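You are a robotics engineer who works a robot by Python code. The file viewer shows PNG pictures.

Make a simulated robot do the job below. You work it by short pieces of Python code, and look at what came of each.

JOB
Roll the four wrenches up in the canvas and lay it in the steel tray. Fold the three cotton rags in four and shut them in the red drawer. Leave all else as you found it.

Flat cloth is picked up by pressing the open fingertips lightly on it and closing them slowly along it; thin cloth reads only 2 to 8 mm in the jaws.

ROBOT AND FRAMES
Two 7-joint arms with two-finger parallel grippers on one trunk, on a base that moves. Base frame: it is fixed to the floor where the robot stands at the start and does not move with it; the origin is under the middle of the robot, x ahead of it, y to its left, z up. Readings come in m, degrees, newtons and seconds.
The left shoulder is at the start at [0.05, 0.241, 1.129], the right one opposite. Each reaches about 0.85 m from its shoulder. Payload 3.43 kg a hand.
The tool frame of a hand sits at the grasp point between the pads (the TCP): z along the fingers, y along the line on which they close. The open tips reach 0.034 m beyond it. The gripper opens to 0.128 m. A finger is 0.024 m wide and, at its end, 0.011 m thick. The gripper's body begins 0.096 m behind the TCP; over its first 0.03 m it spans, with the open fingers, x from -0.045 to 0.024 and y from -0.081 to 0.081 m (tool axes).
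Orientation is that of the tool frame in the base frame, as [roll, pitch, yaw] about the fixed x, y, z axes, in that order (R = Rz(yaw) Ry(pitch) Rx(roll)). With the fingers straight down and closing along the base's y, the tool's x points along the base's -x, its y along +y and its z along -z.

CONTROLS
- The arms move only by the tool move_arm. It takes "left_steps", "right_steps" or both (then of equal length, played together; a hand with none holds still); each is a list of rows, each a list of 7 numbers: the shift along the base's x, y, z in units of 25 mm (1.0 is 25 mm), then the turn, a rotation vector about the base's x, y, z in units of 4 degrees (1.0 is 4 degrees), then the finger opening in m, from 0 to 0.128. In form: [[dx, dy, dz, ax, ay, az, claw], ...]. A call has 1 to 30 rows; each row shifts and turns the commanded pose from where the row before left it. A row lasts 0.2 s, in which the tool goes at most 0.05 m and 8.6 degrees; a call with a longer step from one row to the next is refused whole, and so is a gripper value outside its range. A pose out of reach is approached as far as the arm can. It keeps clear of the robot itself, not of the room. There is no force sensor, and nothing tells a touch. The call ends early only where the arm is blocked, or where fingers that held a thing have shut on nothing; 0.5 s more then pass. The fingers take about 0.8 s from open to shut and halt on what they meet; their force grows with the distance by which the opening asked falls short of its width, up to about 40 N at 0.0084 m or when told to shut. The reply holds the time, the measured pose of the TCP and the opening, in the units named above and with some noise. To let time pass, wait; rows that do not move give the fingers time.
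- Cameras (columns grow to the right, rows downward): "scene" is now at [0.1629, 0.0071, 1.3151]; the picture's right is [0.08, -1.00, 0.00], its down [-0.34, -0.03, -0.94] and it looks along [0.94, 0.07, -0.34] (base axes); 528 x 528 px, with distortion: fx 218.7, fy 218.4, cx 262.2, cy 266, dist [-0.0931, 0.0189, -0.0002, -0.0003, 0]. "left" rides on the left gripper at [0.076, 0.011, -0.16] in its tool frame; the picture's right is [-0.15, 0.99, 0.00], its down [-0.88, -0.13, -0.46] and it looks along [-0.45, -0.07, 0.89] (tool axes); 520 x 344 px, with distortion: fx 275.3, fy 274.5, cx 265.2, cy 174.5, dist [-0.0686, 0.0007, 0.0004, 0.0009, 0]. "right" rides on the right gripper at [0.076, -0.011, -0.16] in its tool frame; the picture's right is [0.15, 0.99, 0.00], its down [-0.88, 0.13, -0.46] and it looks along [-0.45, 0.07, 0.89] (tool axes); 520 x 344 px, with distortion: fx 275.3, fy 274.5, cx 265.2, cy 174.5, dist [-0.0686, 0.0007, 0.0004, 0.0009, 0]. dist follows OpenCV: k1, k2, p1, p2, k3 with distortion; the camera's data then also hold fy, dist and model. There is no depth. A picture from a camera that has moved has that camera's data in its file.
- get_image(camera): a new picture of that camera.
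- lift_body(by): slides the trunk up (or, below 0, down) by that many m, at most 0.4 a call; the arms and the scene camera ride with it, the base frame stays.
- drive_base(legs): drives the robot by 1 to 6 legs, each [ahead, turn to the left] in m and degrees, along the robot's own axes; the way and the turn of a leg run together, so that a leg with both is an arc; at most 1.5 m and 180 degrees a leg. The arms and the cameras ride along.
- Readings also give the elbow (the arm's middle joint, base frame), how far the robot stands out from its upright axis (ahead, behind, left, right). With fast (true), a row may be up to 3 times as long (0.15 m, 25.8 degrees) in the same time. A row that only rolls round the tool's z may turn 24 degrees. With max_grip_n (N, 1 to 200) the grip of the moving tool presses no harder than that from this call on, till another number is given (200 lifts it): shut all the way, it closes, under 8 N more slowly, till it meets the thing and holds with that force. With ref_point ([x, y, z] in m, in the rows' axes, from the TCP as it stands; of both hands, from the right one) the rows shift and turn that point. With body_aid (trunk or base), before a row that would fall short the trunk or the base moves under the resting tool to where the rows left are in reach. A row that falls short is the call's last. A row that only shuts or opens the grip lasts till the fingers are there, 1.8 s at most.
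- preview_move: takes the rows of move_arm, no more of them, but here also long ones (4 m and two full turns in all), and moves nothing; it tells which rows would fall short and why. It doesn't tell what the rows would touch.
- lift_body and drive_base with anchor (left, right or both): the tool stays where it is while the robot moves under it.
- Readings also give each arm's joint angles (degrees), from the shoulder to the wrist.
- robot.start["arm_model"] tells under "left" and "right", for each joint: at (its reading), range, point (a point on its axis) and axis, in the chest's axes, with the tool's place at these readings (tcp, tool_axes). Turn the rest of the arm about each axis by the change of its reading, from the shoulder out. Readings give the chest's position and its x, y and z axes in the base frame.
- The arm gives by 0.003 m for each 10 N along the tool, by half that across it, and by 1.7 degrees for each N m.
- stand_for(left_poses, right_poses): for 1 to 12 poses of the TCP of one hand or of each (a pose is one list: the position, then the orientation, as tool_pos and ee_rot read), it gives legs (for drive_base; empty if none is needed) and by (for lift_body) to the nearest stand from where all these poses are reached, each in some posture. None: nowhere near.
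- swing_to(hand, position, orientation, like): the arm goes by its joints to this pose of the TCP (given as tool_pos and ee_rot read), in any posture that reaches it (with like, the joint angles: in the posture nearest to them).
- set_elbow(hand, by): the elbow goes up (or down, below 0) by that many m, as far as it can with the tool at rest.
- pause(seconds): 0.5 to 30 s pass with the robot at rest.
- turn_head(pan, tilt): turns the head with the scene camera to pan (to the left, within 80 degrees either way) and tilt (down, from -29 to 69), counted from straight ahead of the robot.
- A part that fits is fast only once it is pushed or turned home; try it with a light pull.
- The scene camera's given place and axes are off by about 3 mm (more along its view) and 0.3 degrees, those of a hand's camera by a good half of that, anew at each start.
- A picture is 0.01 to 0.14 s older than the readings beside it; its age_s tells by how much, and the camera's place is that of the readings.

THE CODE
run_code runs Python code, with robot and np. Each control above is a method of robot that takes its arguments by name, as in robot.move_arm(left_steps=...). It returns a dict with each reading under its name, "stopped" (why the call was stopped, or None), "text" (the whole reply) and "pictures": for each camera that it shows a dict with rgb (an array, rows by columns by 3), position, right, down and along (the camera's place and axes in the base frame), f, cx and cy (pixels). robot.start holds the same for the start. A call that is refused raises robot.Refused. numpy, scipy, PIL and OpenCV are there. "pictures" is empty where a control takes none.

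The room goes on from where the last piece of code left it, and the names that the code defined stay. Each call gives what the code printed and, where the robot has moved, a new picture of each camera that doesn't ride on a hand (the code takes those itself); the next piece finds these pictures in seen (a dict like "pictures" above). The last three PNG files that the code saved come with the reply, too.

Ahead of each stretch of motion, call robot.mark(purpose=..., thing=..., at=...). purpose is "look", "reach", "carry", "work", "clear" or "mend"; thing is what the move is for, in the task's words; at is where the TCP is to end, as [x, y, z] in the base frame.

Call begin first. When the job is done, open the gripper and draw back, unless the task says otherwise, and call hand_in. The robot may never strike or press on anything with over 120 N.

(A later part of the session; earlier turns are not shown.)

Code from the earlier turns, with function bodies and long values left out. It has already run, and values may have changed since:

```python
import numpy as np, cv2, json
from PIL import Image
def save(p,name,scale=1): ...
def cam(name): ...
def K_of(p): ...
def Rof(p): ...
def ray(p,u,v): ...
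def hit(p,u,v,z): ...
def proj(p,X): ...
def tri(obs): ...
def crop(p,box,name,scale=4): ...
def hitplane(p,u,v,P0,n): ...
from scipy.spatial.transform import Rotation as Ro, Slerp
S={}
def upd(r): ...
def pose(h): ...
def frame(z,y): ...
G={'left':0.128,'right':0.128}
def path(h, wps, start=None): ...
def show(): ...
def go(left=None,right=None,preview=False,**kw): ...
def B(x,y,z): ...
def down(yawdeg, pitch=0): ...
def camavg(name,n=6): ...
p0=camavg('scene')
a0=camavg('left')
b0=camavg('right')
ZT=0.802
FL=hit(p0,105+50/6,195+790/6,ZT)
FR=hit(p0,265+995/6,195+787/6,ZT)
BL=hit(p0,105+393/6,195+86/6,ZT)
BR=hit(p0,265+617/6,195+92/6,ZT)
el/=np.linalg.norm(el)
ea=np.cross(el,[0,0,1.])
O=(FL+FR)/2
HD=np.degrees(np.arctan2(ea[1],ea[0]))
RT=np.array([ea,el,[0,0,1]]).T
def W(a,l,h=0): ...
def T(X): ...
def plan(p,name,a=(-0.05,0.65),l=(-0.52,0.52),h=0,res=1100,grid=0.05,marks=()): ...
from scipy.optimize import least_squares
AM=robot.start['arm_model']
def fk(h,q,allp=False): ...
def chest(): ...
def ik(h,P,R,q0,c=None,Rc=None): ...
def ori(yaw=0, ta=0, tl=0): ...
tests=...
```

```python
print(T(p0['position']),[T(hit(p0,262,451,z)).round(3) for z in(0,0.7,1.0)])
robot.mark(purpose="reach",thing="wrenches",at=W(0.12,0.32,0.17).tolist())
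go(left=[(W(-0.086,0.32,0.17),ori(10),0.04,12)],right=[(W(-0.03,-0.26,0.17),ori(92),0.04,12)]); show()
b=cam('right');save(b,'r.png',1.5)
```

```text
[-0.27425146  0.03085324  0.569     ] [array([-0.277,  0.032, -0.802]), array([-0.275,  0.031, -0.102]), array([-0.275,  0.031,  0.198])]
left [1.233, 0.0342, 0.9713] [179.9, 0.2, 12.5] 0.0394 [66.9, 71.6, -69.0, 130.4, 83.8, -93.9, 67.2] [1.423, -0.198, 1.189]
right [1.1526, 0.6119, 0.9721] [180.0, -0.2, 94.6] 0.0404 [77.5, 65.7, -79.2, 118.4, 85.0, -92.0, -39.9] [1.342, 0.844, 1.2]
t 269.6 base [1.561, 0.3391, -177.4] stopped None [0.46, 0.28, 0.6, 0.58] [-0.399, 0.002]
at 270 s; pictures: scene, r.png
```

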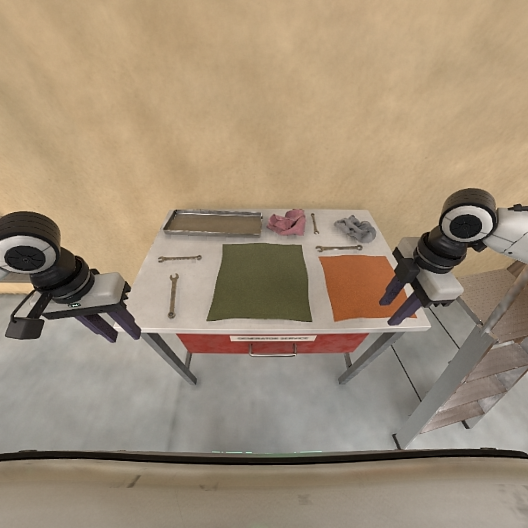

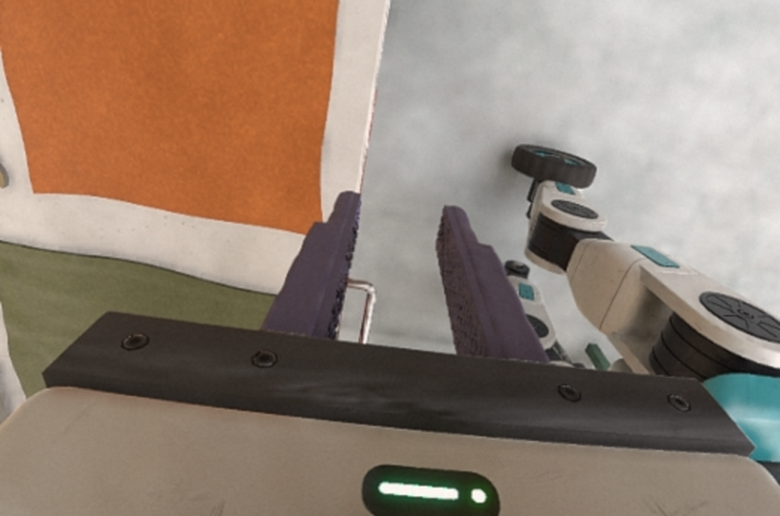

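```python
for n,(u,v) in dict(hip=(652,352),thigh=(566,272),knee=(527,250),wheel=(512,160),hip2=(705,385),thigh2=(610,340)).items():
    print(n,[ (T(hitplane(b,u/1.5,v/1.5,W(0,0.029-d),el))-[-0.426,0.029,-ZT]).round(2) for d in(0.1,0.16,0.22)])
b1=camavg('right',4)
print('orangeFL',tri([(p0,265+417/6,195+759/6),(b1,320/1.5,232/1.5)]))
print('orangeBL',tri([(p0,265+323/6,195+368/6),(b1,34/1.5,193/1.5)]))
plan(b1,'plan.png',a=(-0.05,0.4),l=(-0.5,0.0),res=800)
```

```text
hip [array([ 0.03, -0.1 ,  0.73]), array([ 0.12, -0.16,  0.82]), array([ 0.21, -0.22,  0.91])]
thigh [array([ 0.08, -0.1 ,  0.53]), array([ 0.15, -0.16,  0.67]), array([ 0.23, -0.22,  0.81])]
knee [array([ 0.12, -0.1 ,  0.47]), array([ 0.19, -0.16,  0.62]), array([ 0.26, -0.22,  0.77])]
wheel [array([-0.08, -0.1 , -0.41]), array([ 0.03, -0.16, -0.06]), array([ 0.15, -0.22,  0.29])]
hip2 [array([-0.  , -0.1 ,  0.79]), array([ 0.09, -0.16,  0.86]), array([ 0.18, -0.22,  0.94])]
thigh2 [array([ 0.09, -0.1 ,  0.72]), array([ 0.16, -0.16,  0.81]), array([ 0.23, -0.22,  0.91])]
orangeFL (array([1.09864133, 0.53092056, 0.79069183]), [0.0010814719983584704, 0.0010814719983585348])
orangeBL (array([0.84023382, 0.51485156, 0.79882783]), [0.002508021265810814, 0.0025080212658107654])
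at 270 s; pictures: plan.png
```

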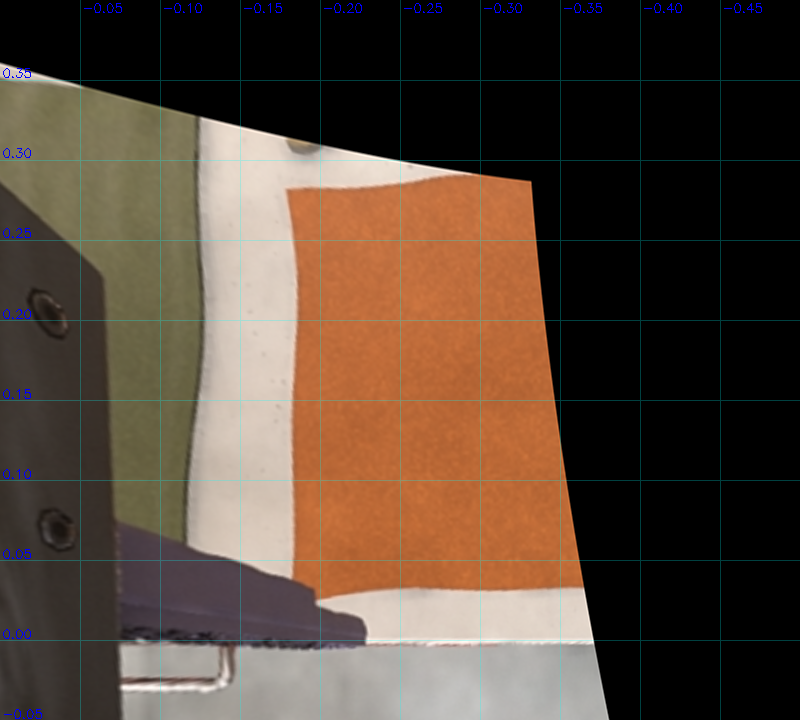

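```python
robot.mark(purpose="reach",thing="wrenches",at=W(0.104,0.32,0.17).tolist())
upd(robot.drive_base(legs=[[0.19,-0.2]]))
upd(robot.turn_head(pan=0,tilt=60)); show()
print(T([*S['robot x, y, heading'][:2],0]),T(S['left_tool_pos']),T(S['right_tool_pos']))
p1=camavg('scene');a1=camavg('left',4);b1=camavg('right',4)
plan(p1,'plan.png');save(a1,'l.png',1.5);save(b1,'r.png',1.5)
```

```text
left [1.0407, 0.0274, 0.9716] [179.9, 0.2, 12.1] 0.0394 [67.0, 71.6, -69.0, 130.4, 83.8, -93.9, 67.1] [1.23, -0.206, 1.189]
right [0.9641, 0.6059, 0.9717] [180.0, -0.2, 94.1] 0.0404 [77.4, 65.8, -79.2, 118.6, 85.0, -91.9, -39.7] [1.155, 0.837, 1.2]
t 272.6 base [1.3631, 0.3293, -177.5] stopped None [0.46, 0.28, 0.6, 0.58] [-0.399, 0.002]
[-0.22781257  0.03084891 -0.802     ] [0.1066963  0.31927427 0.1696    ] [ 0.15950924 -0.26188027  0.1697    ]
at 273 s; pictures: scene, plan.png, l.png, r.png
```

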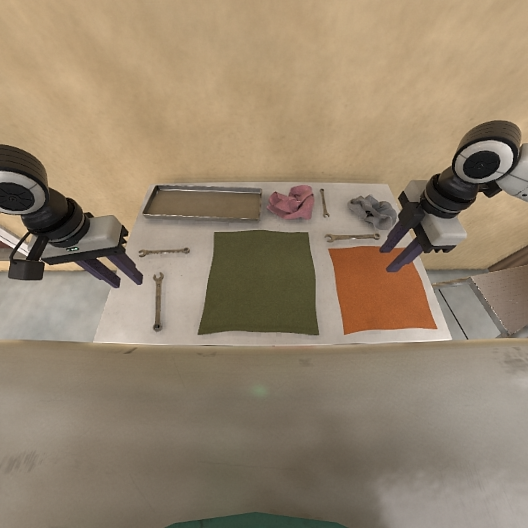

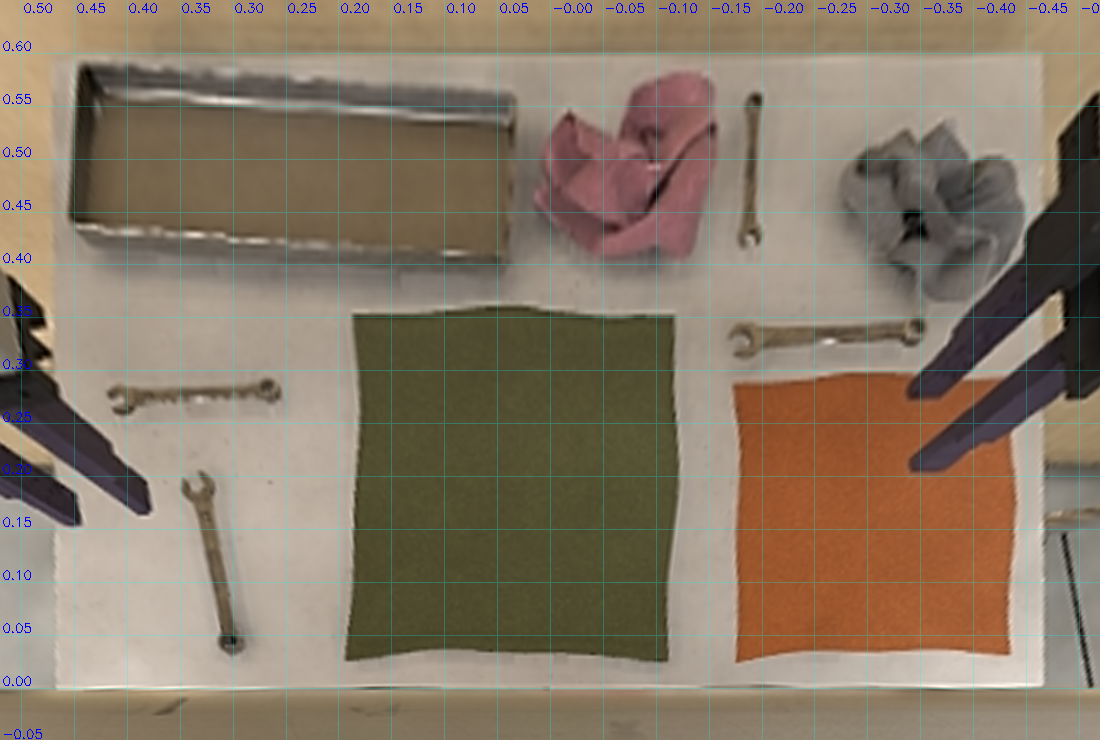

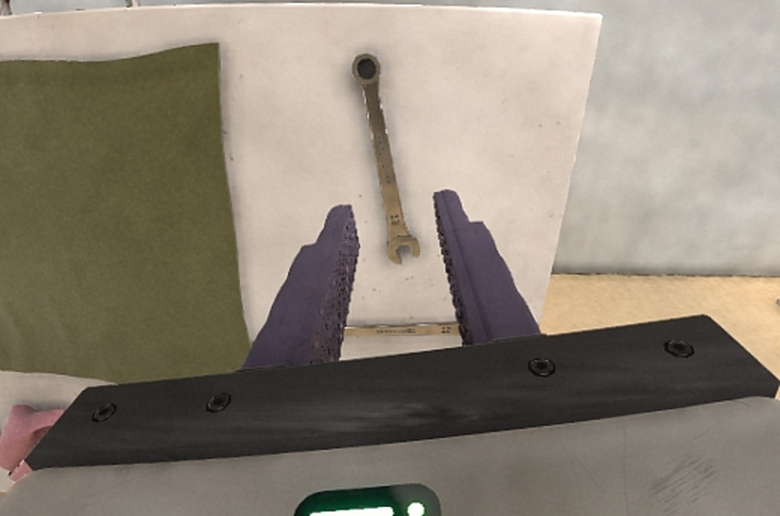

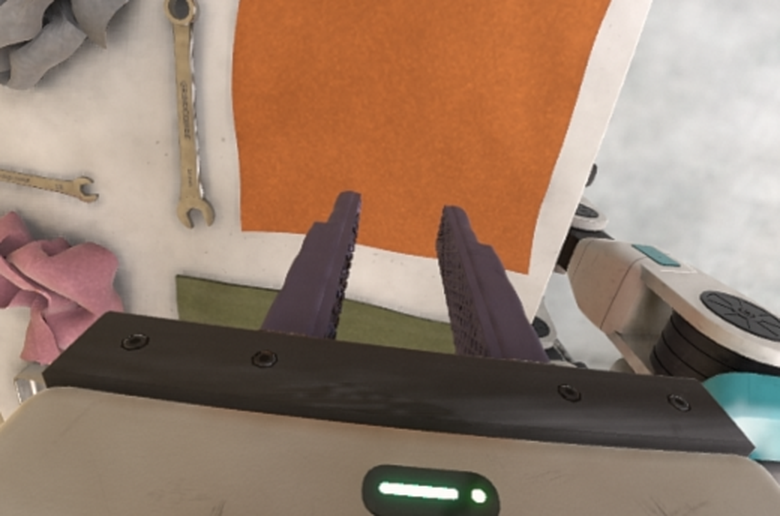

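```python
def t3(obs):
    X,e=tri(obs); return T(X).round(4),np.round(e,4)
print('FLcorner',t3([(a0,485/1.5,209/1.5),(a1,602/1.5,14/1.5)]))
print('ringA',t3([(a0,317/1.5,274/1.5),(a1,366/1.5,68/1.5)]))
print('orangeFL',t3([(b0,527/1.5,262/1.5),(b1,529/1.5,274/1.5)]), t3([(b,320/1.5,232/1.5),(b1,529/1.5,274/1.5)]))
print('orangeBL',t3([(b,34/1.5,193/1.5),(b1,241/1.5,231/1.5)]))
def th_(p,u,v,h=0,s=1): return T(hit(p,u/s,v/s,ZT+h)).round(4)
print('A',th_(a1,366,68,0.006,1.5),th_(a1,403,252,0.005,1.5),th_(a1,385,170,0.004,1.5))
print('B',th_(a1,350,331,0.004,1.5),th_(a1,455,328,0.004,1.5))
print('C',th_(b1,181,10,0.006,1.5),th_(b1,196,215,0.005,1.5),th_(b1,186,110,0.004,1.5))
print('D',th_(b1,5,176,0.004,1.5),th_(b1,86,188,0.004,1.5))
plan(a1,'pl1.png',a=(-0.02,0.32),l=(0.1,0.5),res=800,grid=0.02,h=0.003)
plan(b1,'pl2.png',a=(0.25,0.6),l=(-0.42,0.0),res=840,grid=0.02,h=0.003)
```

```text
FLcorner (array([-0.0041,  0.4617, -0.0027]), array([0.0001, 0.0001]))
ringA (array([0.0385, 0.2934, 0.0025]), array([0.0001, 0.0001]))
orangeFL (array([ 0.0242, -0.1852,  0.0019]), array([0.0025, 0.0025])) (array([ 0.0255, -0.1864,  0.0046]), array([0.0025, 0.0025]))
orangeBL (array([ 0.2851, -0.1761, -0.0047]), array([0.0002, 0.0002]))
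A [0.0384 0.2937 0.006 ] [0.186  0.3248 0.005 ] [0.1138 0.3083 0.004 ]
B [0.2735 0.2758 0.004 ] [0.2674 0.3778 0.004 ]
C [ 0.3284 -0.3434  0.006 ] [ 0.3206 -0.1887  0.005 ] [ 0.3267 -0.2744  0.004 ]
D [ 0.4918 -0.1964  0.004 ] [ 0.4166 -0.197   0.004 ]
at 273 s; pictures: pl1.png, pl2.png
```

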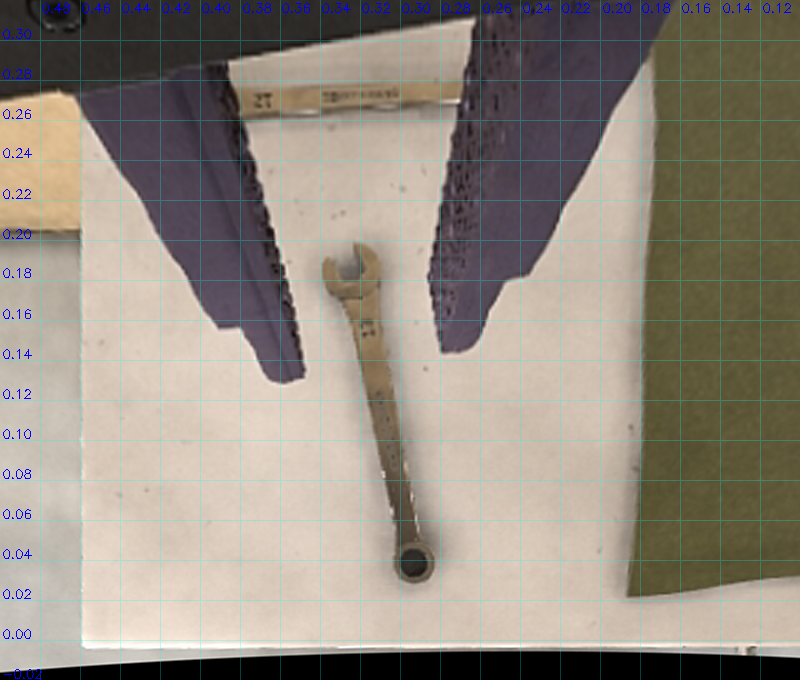

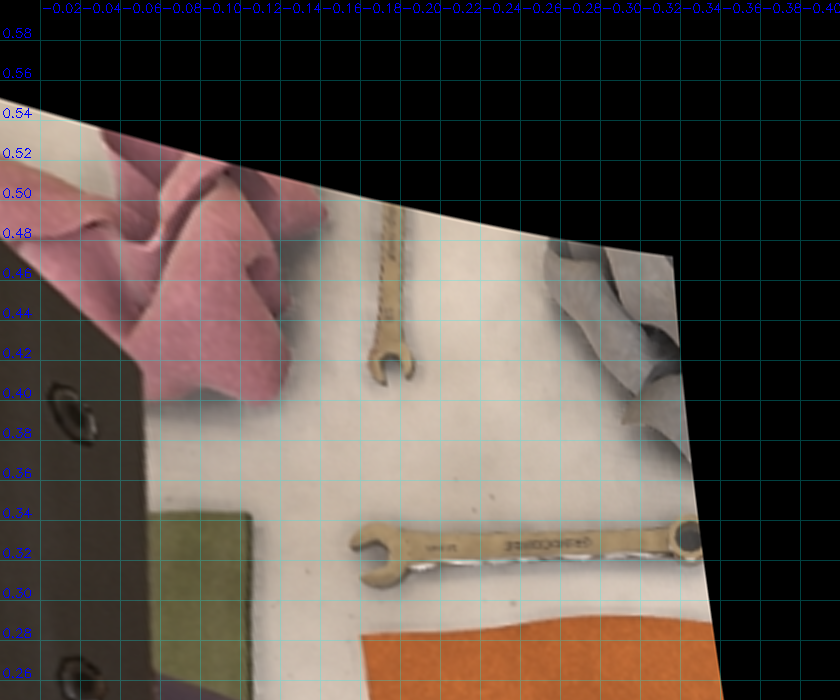

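```python
TIP=0.034
def tcp(a,l,htip,R):
    # TCP so that the middle of the tips' end is at (a,l,htip)
    return W(a,l,htip)-R.apply([0,0,TIP])
def wp(a,l,h,R,g,n): return (tcp(a,l,h,R),R,g,n)
def tipT(h):
    P,R=pose(h); return T(P+R.apply([0,0,TIP]))
def st():
    for h in('left','right'): print(h,'tip',tipT(h).round(4),'gap',S[h+'_finger_gap'],'q',S[h+'_joint angles'],'elb',T(S[h+'_elbow']).round(2))
    print('t',S['time'],S['stopped'],S['trunk travel left (down, up)'],T([*S['robot x, y, heading'][:2],0]).round(4))
RA=ori(11.9);RC=ori(92.9)
robot.mark(purpose="reach",thing="wrenches",at=tcp(0.114,0.309,0,RA).tolist())
go(left=[wp(0.111,0.312,0.08,RA,0.036,4),wp(0.114,0.309,0.04,RA,0.036,2),wp(0.114,0.309,0.008,RA,0.036,2),wp(0.114,0.309,-0.003,RA,0.036,2)],
   right=[wp(0.29,-0.265,0.09,RC,0.036,4),wp(0.327,-0.265,0.04,RC,0.036,2),wp(0.327,-0.265,0.008,RC,0.036,2),wp(0.327,-0.265,-0.003,RC,0.036,2)])
st()
a=cam('left');b=cam('right');save(a,'l.png',1.5);save(b,'r.png',1.5)
```

```text
left tip [ 0.1138  0.3089 -0.0019] gap 0.0364 q [51.8, 64.9, -78.1, 120.6, 64.5, -78.3, 68.4] elb [-0.06  0.54  0.34]
right tip [ 0.3267 -0.265  -0.0018] gap 0.0374 q [69.4, 37.5, -83.6, 65.0, 77.7, -77.6, -64.9] elb [ 0.06 -0.38  0.34]
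t 274.9 None [-0.399, 0.002] [-0.2278  0.0308 -0.802 ]
at 275 s; pictures: scene, l.png, r.png
```

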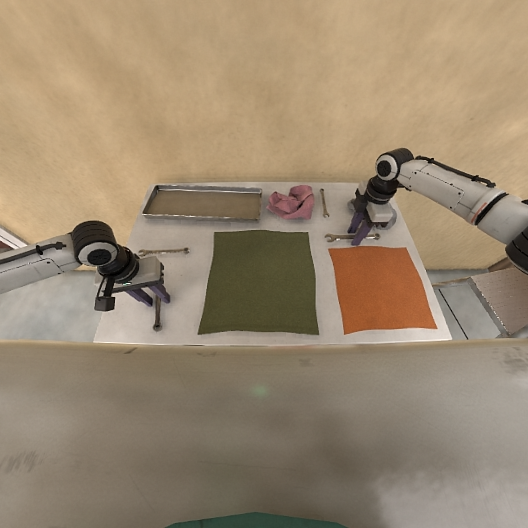

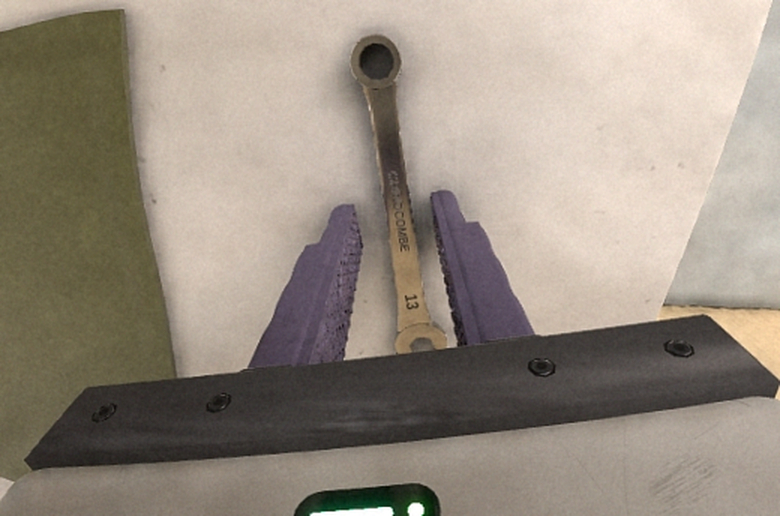

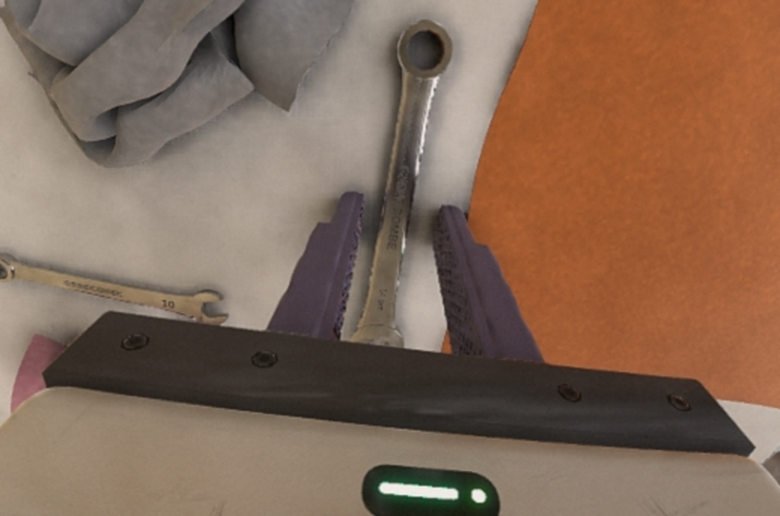

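```python
ZT=0.800;O[2]=ZT
robot.mark(purpose="reach",thing="wrenches",at=tcp(0.114,0.309,0,RA).tolist())
go(left=[wp(0.114,0.309,0.001,RA,0.022,1),(None,None,0.0,3),(None,None,0,1)],right=[wp(0.327,-0.265,0.001,RC,0.022,1),(None,None,0.0,3),(None,None,0,1)],max_grip_n=30); st()
robot.mark(purpose="carry",thing="wrenches",at=tcp(0.147,0.038,0.003,ori(90)).tolist())
go(left=[wp(0.114,0.305,0.06,RA,0,3)],right=[wp(0.32,-0.255,0.06,RC,0,3)]); st()
a=cam('left');b=cam('right');save(a,'l.png',1.5);save(b,'r.png',1.5)
```

```text
left tip [1.144e-01 3.089e-01 1.000e-04] gap 0.0126 q [51.9, 64.5, -78.1, 120.5, 64.4, -79.0, 69.1] elb [-0.06  0.54  0.34]
right tip [ 3.27e-01 -2.65e-01  2.00e-04] gap 0.0138 q [69.5, 37.5, -83.5, 65.0, 77.7, -77.6, -65.4] elb [ 0.06 -0.38  0.34]
t 277.1 None [-0.399, 0.002] [-0.2278  0.0308 -0.8   ]
left tip [0.1132 0.3048 0.0602] gap 0.0126 q [58.6, 67.0, -75.2, 126.1, 71.9, -85.4, 70.2] elb [-0.06  0.55  0.36]
right tip [ 0.3191 -0.2562  0.0598] gap 0.0138 q [73.9, 40.8, -81.4, 73.6, 78.8, -84.5, -60.4] elb [ 0.06 -0.4   0.36]
t 278.2 None [-0.399, 0.002] [-0.2278  0.0308 -0.8   ]
at 278 s; pictures: scene, l.png, r.png
```

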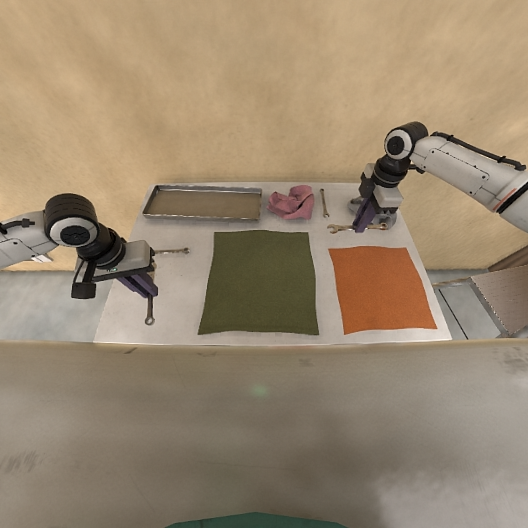

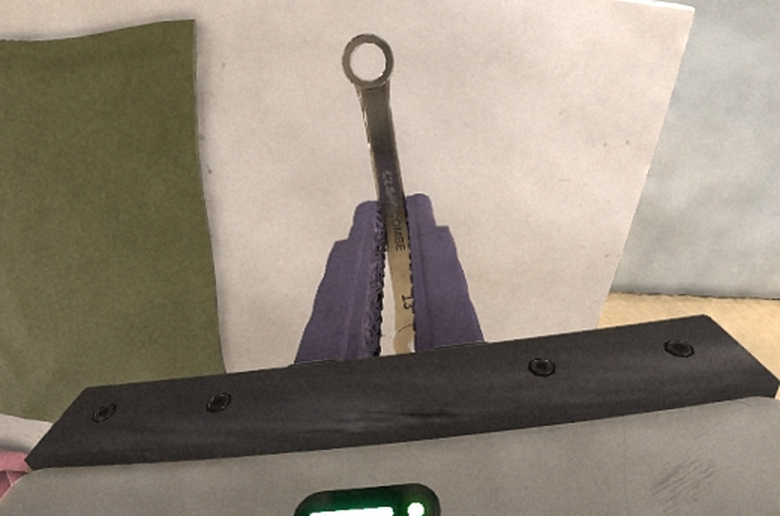

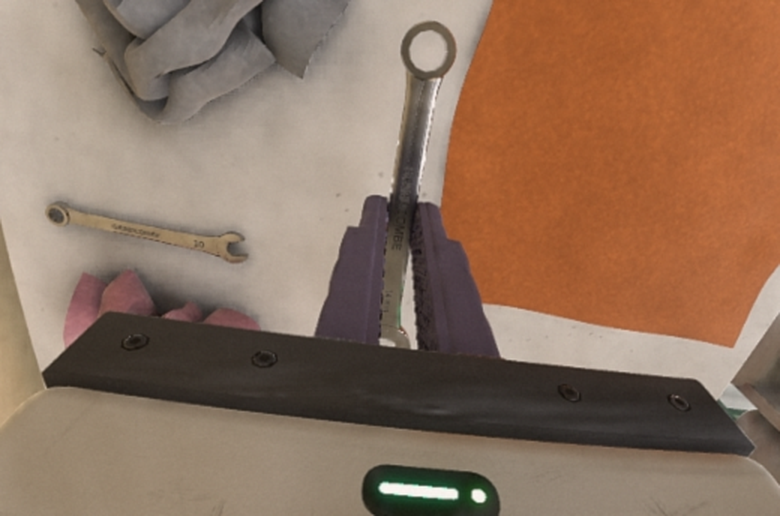

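```python
print('D',th_(b,58,213,0.005,1.5),th_(b,237,247,0.004,1.5),th_(b,150,233,0.003,1.5))
CMD={h:pose(h) for h in('left','right')}
def sync(*hs):
    for h in hs or('left','right'): CMD[h]=pose(h)
def go(left=None,right=None,preview=False,**kw):
    a={};wps=dict(left=left,right=right)
    for h in wps:
        if wps[h]: a[h+'_steps']=path(h,wps[h],CMD[h])
    if len(a)==2:
        n=max(len(v) for v in a.values())
        for v in a.values():
            while len(v)<n: v.append([0,0,0,0,0,0,v[-1][6]])
    if preview:
        r=robot.preview_move(**a); print(r['text']); return r
    r=upd(robot.move_arm(**a,**kw))
    for h in wps:
        if wps[h]:
            P,R=CMD[h]
            for row in a[h+'_steps']:
                P=P+np.array(row[:3])*0.025;R=Ro.from_rotvec(np.radians(np.array(row[3:6])*4))*R
            CMD[h]=(P,R);G[h]=a[h+'_steps'][-1][6]
    extra=[x for x in r['text'].split('\n') if not x.startswith(('time','left_','right_','trunk','robot x','stands','chest','head'))]
    if r['stopped'] or extra: print('NOTE',r['stopped'],extra)
    return r
RL=ori(-90);RR=ori(90);LC=0.032
robot.mark(purpose="carry",thing="wrenches",at=tcp(0.154,LC,0.003,RR).tolist())
go(right=[wp(0.19,-0.03,0.06,RR,0,8),wp(0.154,LC,0.03,RR,0,3),wp(0.154,LC,0.0035,RR,0,3),(None,None,0.028,2),(None,None,None,1)],
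   left=[wp(0.135,0.27,0.06,RL,0,14)]); st()
b=cam('right');save(b,'r.png',1.5)
```

```text
D [ 0.5416 -0.1991  0.005 ] [ 0.4183 -0.1966  0.004 ] [ 0.4785 -0.1951  0.003 ]
NOTE None ["left joints allow a turn about the tool's z of: [140.0, -200.0]", "right joints allow a turn about the tool's z of: [210.0, -170.0]"]
left tip [0.1361 0.2711 0.0599] gap 0.0126 q [65.4, 58.9, -81.3, 121.6, 72.7, -86.1, -27.3] elb [-0.02  0.53  0.36]
right tip [0.1544 0.0337 0.0042] gap 0.0274 q [65.7, 13.2, -90.2, 94.7, 66.1, -85.9, -8.0] elb [ 0.1  -0.26  0.3 ]
t 281.9 None [-0.399, 0.002] [-0.2278  0.0308 -0.8   ]
at 282 s; pictures: scene, r.png
```

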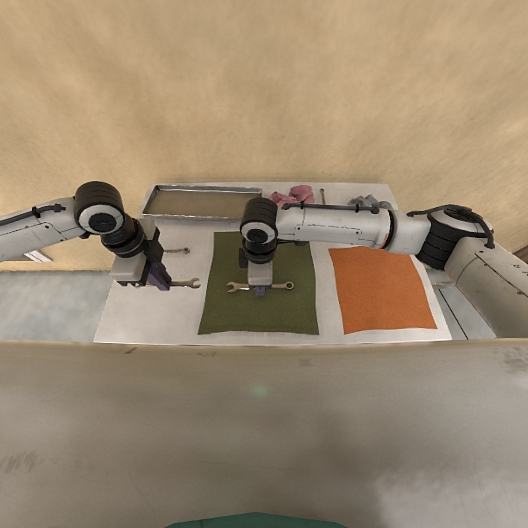

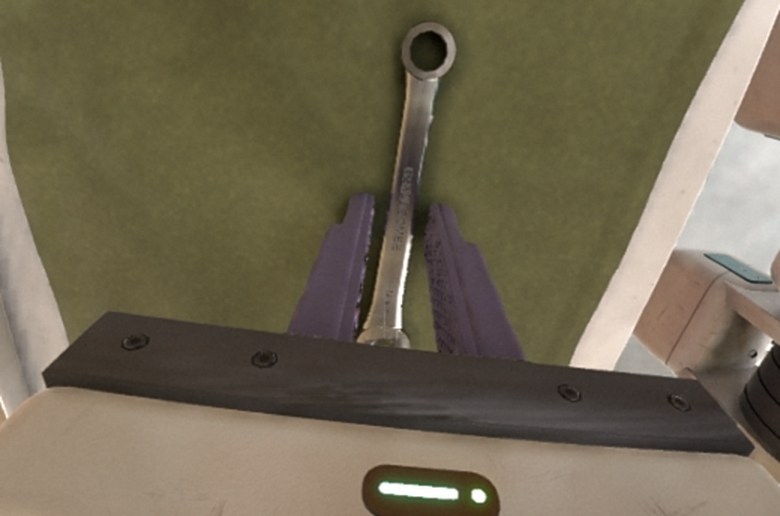

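```python
def cam(name):
    r=robot.get_image(camera=name); upd(r); return r['pictures'][name]
cam('left'); sync(); st()
def chk(h,a,l,ht,R,q0=None):
    q,e,er,elb=ik(h,tcp(a,l,ht,R),R,S[h+'_joint angles'] if q0 is None else q0); print(h,(a,l,ht),round(e,1),round(er,1),q.round(0),T(elb).round(2)); return q
for ta in(10,13,16): chk('right',0.455,-0.197,0.003,ori(-1,ta))
RD=ori(-1,14)
robot.mark(purpose="carry",thing="wrenches",at=tcp(0.135,LC,0.01,RL).tolist())
rw=[wp(0.16,LC-0.003,0.06,RR,0.028,3),wp(0.28,-0.15,0.11,ori(50,5),0.032,7),wp(0.43,-0.197,0.08,RD,0.032,7),wp(0.455,-0.197,0.04,RD,0.032,3)]
lw=[wp(0.135,0.26,0.06,RL,0,6),wp(0.135,LC,0.04,RL,0,8),wp(0.135,LC,0.010,RL,0,3),(None,None,0.024,2),(None,None,None,1)]
go(left=lw,right=rw,preview=True)
```

```text
left tip [0.1361 0.2711 0.0599] gap 0.0126 q [65.4, 58.9, -81.3, 121.6, 72.7, -86.1, -27.3] elb [-0.02  0.53  0.36]
right tip [0.1544 0.0337 0.0042] gap 0.0274 q [65.7, 13.2, -90.2, 94.7, 66.1, -85.9, -8.0] elb [ 0.1  -0.26  0.3 ]
t 281.9 None [-0.399, 0.002] [-0.2278  0.0308 -0.8   ]
right (0.455, -0.197, 0.003) 0.2 0.1 [ 74.   2. -72.   8.  70. -66.   6.] [ 0.12 -0.2   0.35]
right (0.455, -0.197, 0.003) 0.0 0.0 [ 71.  13. -78.  30.  70. -66.  19.] [ 0.11 -0.26  0.33]
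right (0.455, -0.197, 0.003) 0.0 0.0 [ 69.  18. -77.  40.  66. -64.  25.] [ 0.1  -0.29  0.33]
every row is in reach
at 282 s; pictures: scene
```

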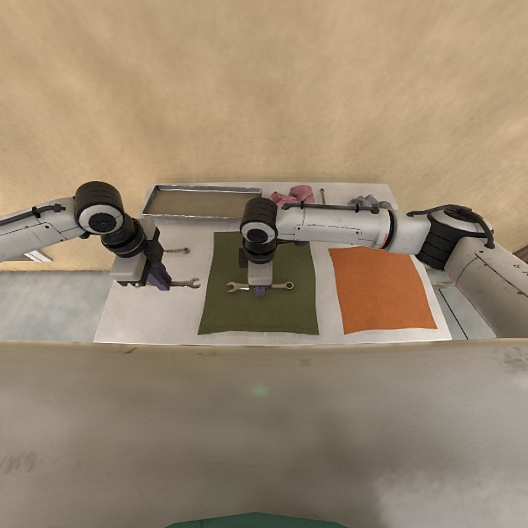

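```python
go(left=lw,right=rw); st()
a=cam('left');b=cam('right');save(a,'l.png',1.5);save(b,'r.png',1.5)
```

```text
NOTE None ["left joints allow a turn about the tool's z of: [170.0, -200.0]", "right joints allow a turn about the tool's z of: [150.0, -190.0]"]
left tip [0.1353 0.0316 0.0105] gap 0.0237 q [63.6, 14.5, -88.4, 99.7, 64.0, -89.0, -5.2] elb [0.09 0.33 0.29]
right tip [ 0.4543 -0.198   0.0389] gap 0.0307 q [71.6, 17.5, -72.3, 39.8, 64.8, -71.2, 22.8] elb [ 0.11 -0.29  0.34]
t 286.4 None [-0.399, 0.002] [-0.2278  0.0308 -0.8   ]
at 286 s; pictures: scene, l.png, r.png
```

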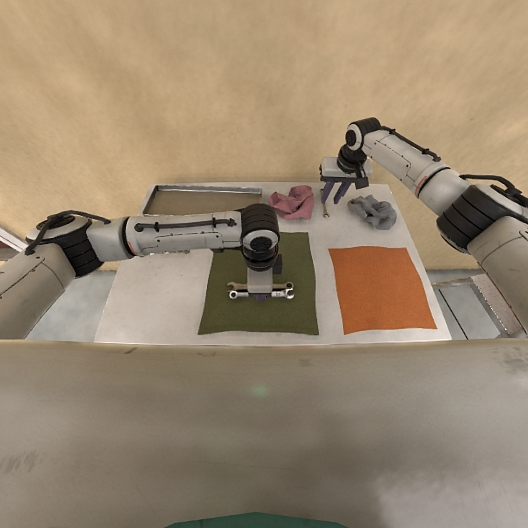

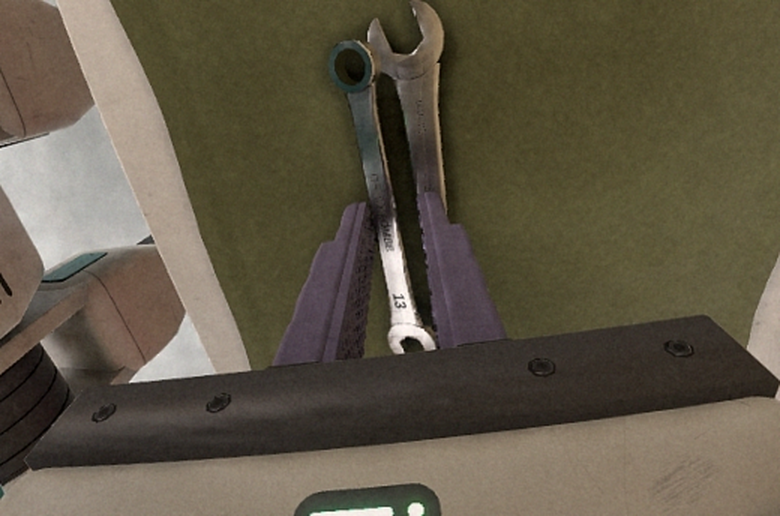

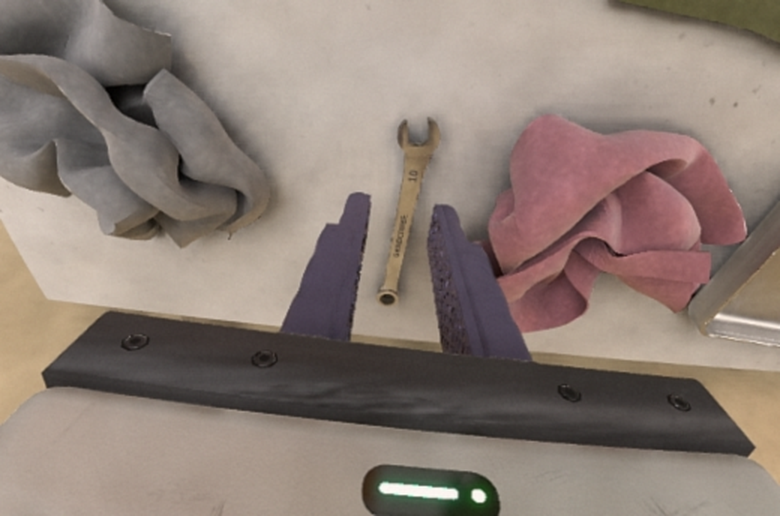

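```python
bD=b
d1=th_(b,388,297,0.005,1.5);d2=th_(b,418,133,0.004,1.5);d3=th_(b,406,205,0.003,1.5);print(d1,d2,d3)
RB=ori(-86.6)
robot.mark(purpose="reach",thing="wrenches",at=tcp(0.270,0.331,0,RB).tolist())
lD=float(d3[1])
go(left=[wp(0.135,LC+0.003,0.06,RL,0.026,3),wp(0.255,0.30,0.06,RB,0.036,8),wp(0.270,0.331,0.03,RB,0.036,2),wp(0.270,0.331,0.0005,RB,0.036,3),(None,None,0.02,1),(None,None,0,2),(None,None,0,2)],
   right=[wp(0.459,lD,0.03,RD,0.032,11),wp(0.461,lD,0.012,RD,0.032,2),wp(0.461,lD,0.0025,RD,0.032,3),(None,None,0.02,1),(None,None,0,2),(None,None,0,2)]); st()
a=cam('left');b=cam('right');save(a,'l.png',1.5);save(b,'r.png',1.5)
```

```text
[ 0.5438 -0.1952  0.005 ] [ 0.4217 -0.1928  0.004 ] [ 0.4672 -0.1929  0.003 ]
NOTE None ["left joints allow a turn about the tool's z of: [120.0, -230.0]", "right joints allow a turn about the tool's z of: [150.0, -190.0]"]
left tip [0.27   0.3307 0.0012] gap 0.0115 q [64.0, 47.7, -79.6, 83.5, 73.7, -79.0, -50.9] elb [0.02 0.49 0.33]
right tip [ 0.46   -0.1934  0.003 ] gap 0.0124 q [69.9, 11.5, -71.8, 28.4, 64.1, -66.1, 18.2] elb [ 0.11 -0.25  0.33]
t 291.8 None [-0.399, 0.002] [-0.2278  0.0308 -0.8   ]
at 292 s; pictures: scene, l.png, r.png
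```

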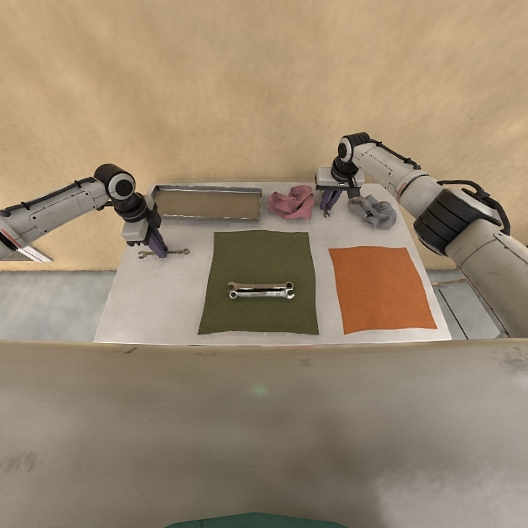

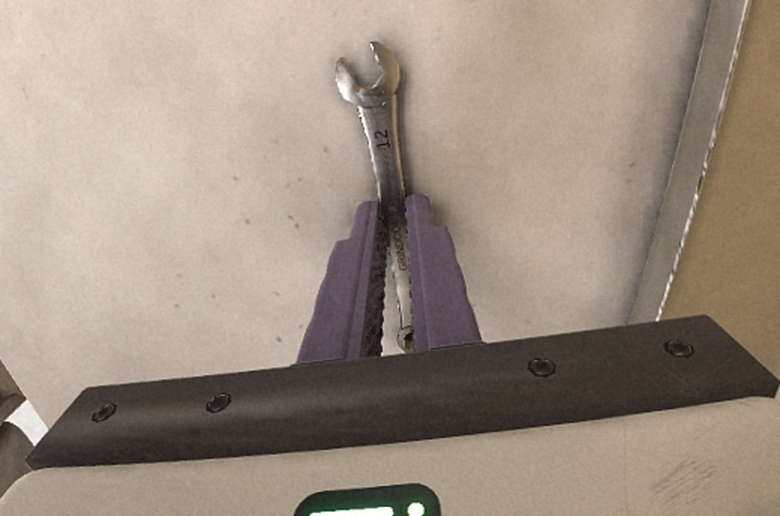

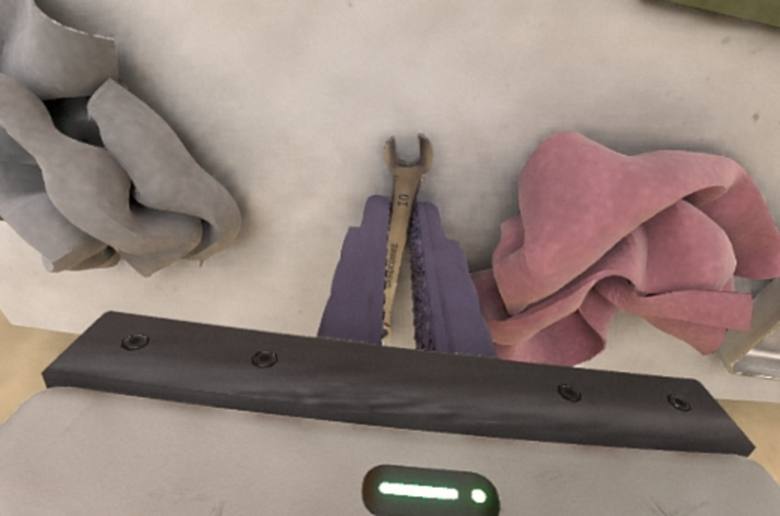

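```python
plan(seen['scene'],'plan.png',a=(0,0.4),l=(-0.2,0.25),res=900,h=0.005,grid=0.02)
RD2=ori(90,0,14)
robot.mark(purpose="carry",thing="wrenches",at=tcp(0.145,LC-0.018,0.015,RD2).tolist())
go(left=[wp(0.268,0.331,0.05,RB,0,3)],right=[wp(0.455,lD,0.05,RD,0,3)]); st()
if S['right_finger_gap']>0.006 and S['left_finger_gap']>0.006:
    go(left=[wp(0.16,0.28,0.06,RL,0,12)],right=[wp(0.33,-0.16,0.09,ori(30,10,5),0,5),wp(0.145,LC-0.018,0.045,RD2,0,10)]); st()
a=cam('left');b=cam('right');save(a,'l.png',1.5);save(b,'r.png',1.5)
```

```text
NOTE None ["left joints allow a turn about the tool's z of: [120.0, -220.0]", "right joints allow a turn about the tool's z of: [150.0, -190.0]"]
left tip [0.2678 0.3308 0.0499] gap 0.0115 q [67.8, 49.7, -77.3, 87.6, 76.3, -85.2, -49.8] elb [0.02 0.5  0.35]
right tip [ 0.4542 -0.1936  0.0486] gap 0.0124 q [72.8, 17.8, -73.9, 41.3, 65.6, -72.1, 24.4] elb [ 0.11 -0.29  0.34]
t 292.9 None [-0.399, 0.002] [-0.2278  0.0308 -0.8   ]
NOTE None ["left joints allow a turn about the tool's z of: [140.0, -220.0]", "right joints allow a turn about the tool's z of: [210.0, -160.0]"]
left tip [0.1603 0.2798 0.0599] gap 0.0115 q [65.6, 57.4, -79.7, 115.8, 74.1, -86.6, -32.5] elb [-0.01  0.52  0.36]
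right tip [0.1437 0.0126 0.0446] gap 0.0124 q [64.3, 29.0, -83.9, 110.0, 69.3, -77.7, -10.7] elb [ 0.07 -0.34  0.31]
t 296.4 None [-0.399, 0.002] [-0.2278  0.0307 -0.8   ]
at 296 s; pictures: scene, plan.png, l.png, r.png
```

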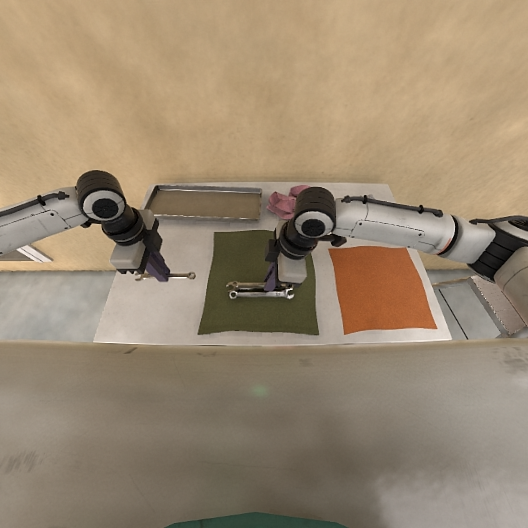

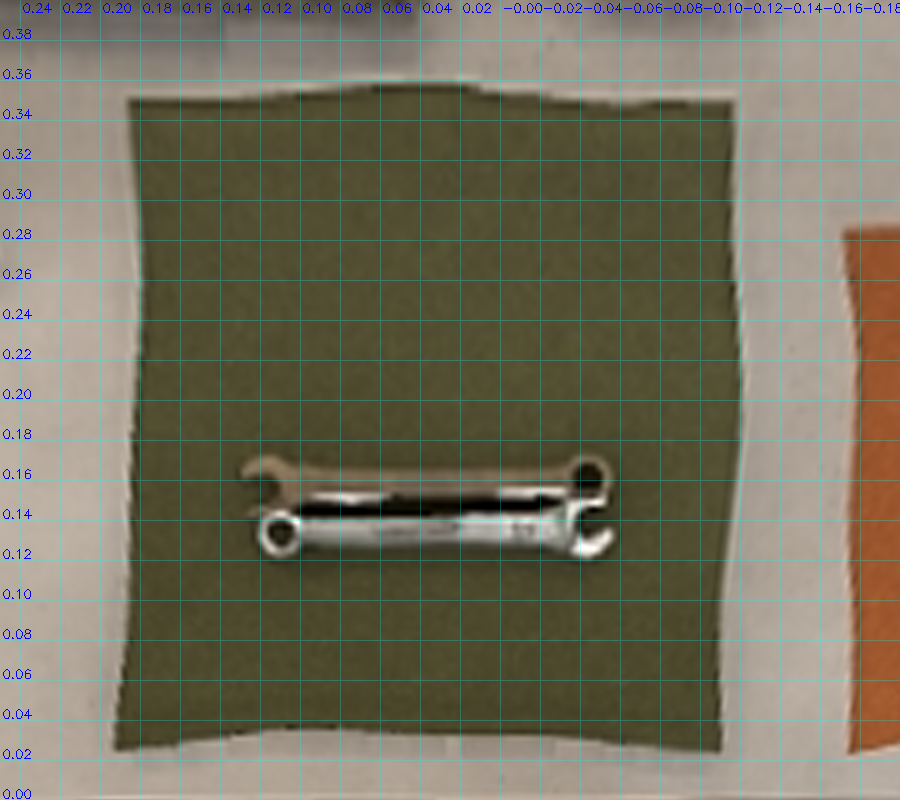

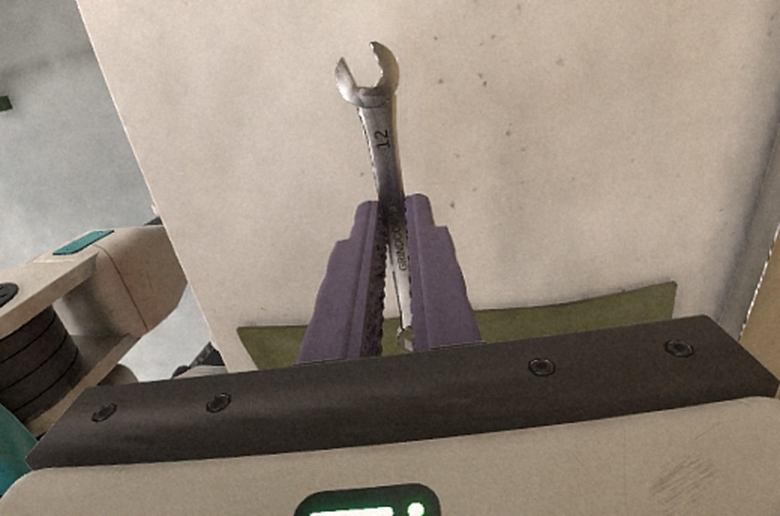

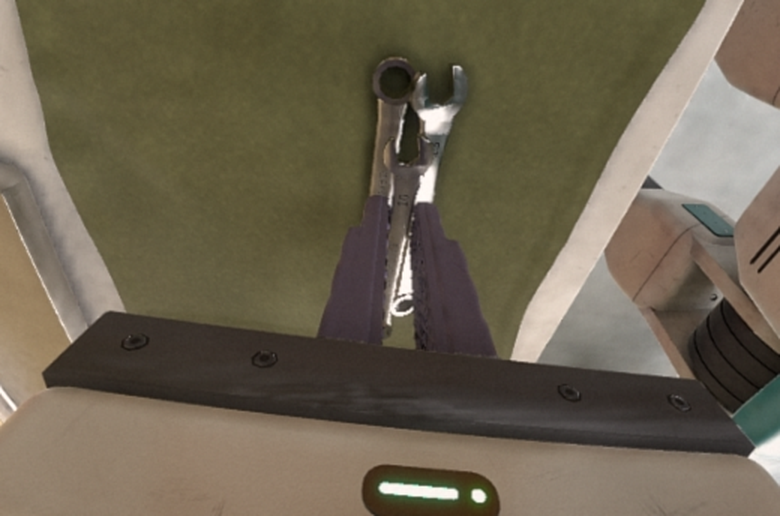

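```python
robot.mark(purpose="carry",thing="wrenches",at=tcp(0.144,LC-0.016,0.016,RD2).tolist())
go(right=[wp(0.1445,LC-0.014,0.016,RD2,0,3),(None,None,0.024,2),(None,None,None,1)])
robot.mark(purpose="carry",thing="wrenches",at=tcp(0.144,LC,0.02,RL).tolist())
go(right=[wp(0.143,LC-0.025,0.06,RD2,0.028,3),wp(0.08,-0.14,0.07,ori(90,0,8),0.04,6),wp(0.05,-0.11,0.06,ori(90,0,5),0.04,7)],
   left=[wp(0.155,0.26,0.06,RL,0,5),wp(0.145,LC+0.002,0.05,RL,0,8),wp(0.145,LC+0.002,0.021,RL,0,3),(None,None,0.024,2),(None,None,None,1)]); st()
a=cam('left');b=cam('right');save(a,'l.png',1.5);save(b,'r.png',1.5)
```

```text
NOTE None ["right joints allow a turn about the tool's z of: [220.0, -170.0]"]
NOTE None ["left joints allow a turn about the tool's z of: [170.0, -200.0]", "right joints allow a turn about the tool's z of: [190.0, -170.0]"]
left tip [0.1455 0.0335 0.0199] gap 0.0236 q [63.7, 14.6, -86.0, 98.7, 64.6, -90.8, -7.1] elb [0.09 0.33 0.29]
right tip [ 0.0489 -0.1109  0.0597] gap 0.0406 q [62.9, 49.0, -86.0, 136.8, 65.8, -86.7, -3.3] elb [ 0.01 -0.43  0.33]
t 302.5 None [-0.399, 0.002] [-0.2278  0.0308 -0.8   ]
at 303 s; pictures: scene, l.png, r.png
```

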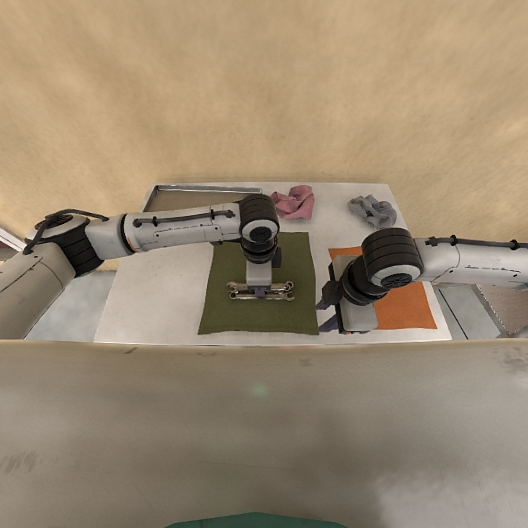

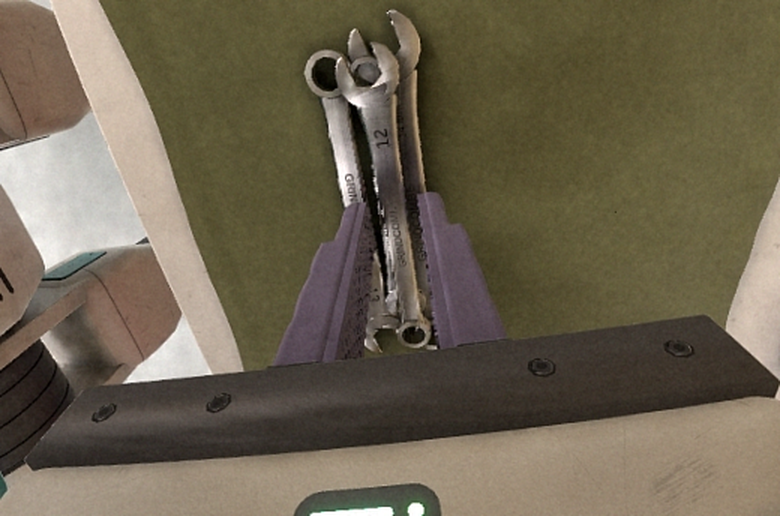

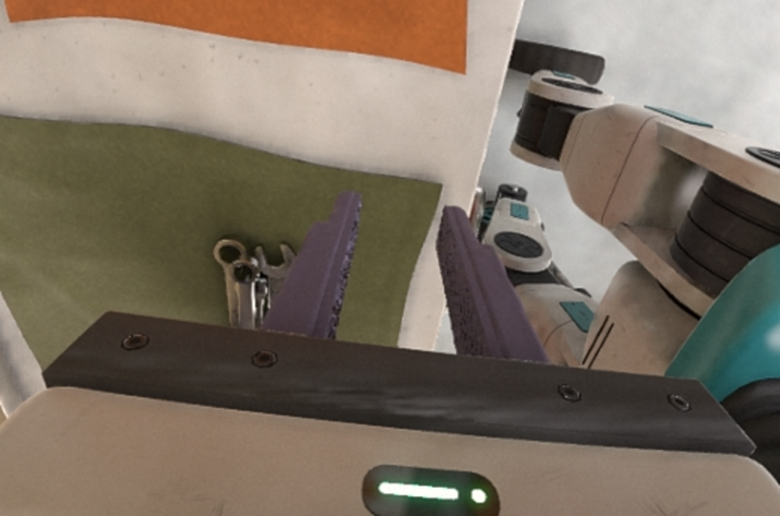

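```python
cam('left');sync()
import io,contextlib
def quiet(s): return [x for x in s if 'joints allow' not in x]
_go=go
def go(left=None,right=None,**kw):
    buf=io.StringIO()
    with contextlib.redirect_stdout(buf): r=_go(left=left,right=right,**kw)
    out=buf.getvalue()
    if kw.get('preview') or r['stopped']: print(out)
    else:
        ex_=[x for x in r['text'].split('\n') if not x.startswith(('time','left_','right_','trunk','robot x','stands','chest','head')) and 'joints allow' not in x]
        if ex_: print('NOTE',ex_)
    return r
lL,lR=LC+0.105,LC-0.105
robot.mark(purpose="reach",thing="canvas",at=tcp(0.053,lL,0,RL).tolist())
go(left=[wp(0.145,LC+0.005,0.055,RL,0.028,2),wp(0.06,lL,0.05,RL,0.036,5),wp(0.053,lL,0.012,RL,0.036,2),wp(0.053,lL,0.0,RL,0.036,2)],
   right=[wp(0.049,lR-0.01,0.05,RR,0.036,7),wp(0.049,lR,0.012,RR,0.036,2),wp(0.049,lR,0.0,RR,0.036,2)]); st()
def closing(a,l,h,R,g0,da,dl,n=6):
    return [wp(a+da,l+dl,h,R,0.0,n),(None,None,0,2)]
go(left=closing(0.053,lL,0.0,RL,0.036,0.014,0),right=closing(0.049,lR,0.0,RR,0.036,0.014,0),max_grip_n=40); st()
a=cam('left');b=cam('right');save(a,'l.png',1.5);save(b,'r.png',1.5)
```

```text
left tip [0.0528 0.1376 0.0031] gap 0.0355 q [57.3, 35.6, -90.8, 126.0, 56.8, -90.0, 0.8] elb [0.04 0.44 0.29]
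right tip [ 0.0509 -0.0722  0.0032] gap 0.0267 q [59.4, 35.2, -93.2, 126.2, 57.2, -88.2, 2.3] elb [ 0.04 -0.37  0.29]
t 305.7 None [-0.399, 0.002] [-0.2278  0.0308 -0.8   ]
left tip [0.0651 0.1366 0.0032] gap 0.0079 q [57.9, 35.5, -90.1, 123.8, 57.9, -89.2, -1.3] elb [0.04 0.44 0.29]
right tip [ 0.0615 -0.0717  0.0032] gap 0.0078 q [59.9, 35.1, -92.4, 124.1, 58.8, -87.5, 0.3] elb [ 0.05 -0.37  0.29]
t 307.6 None [-0.399, 0.002] [-0.2278  0.0308 -0.8   ]
at 308 s; pictures: scene, l.png, r.png
```

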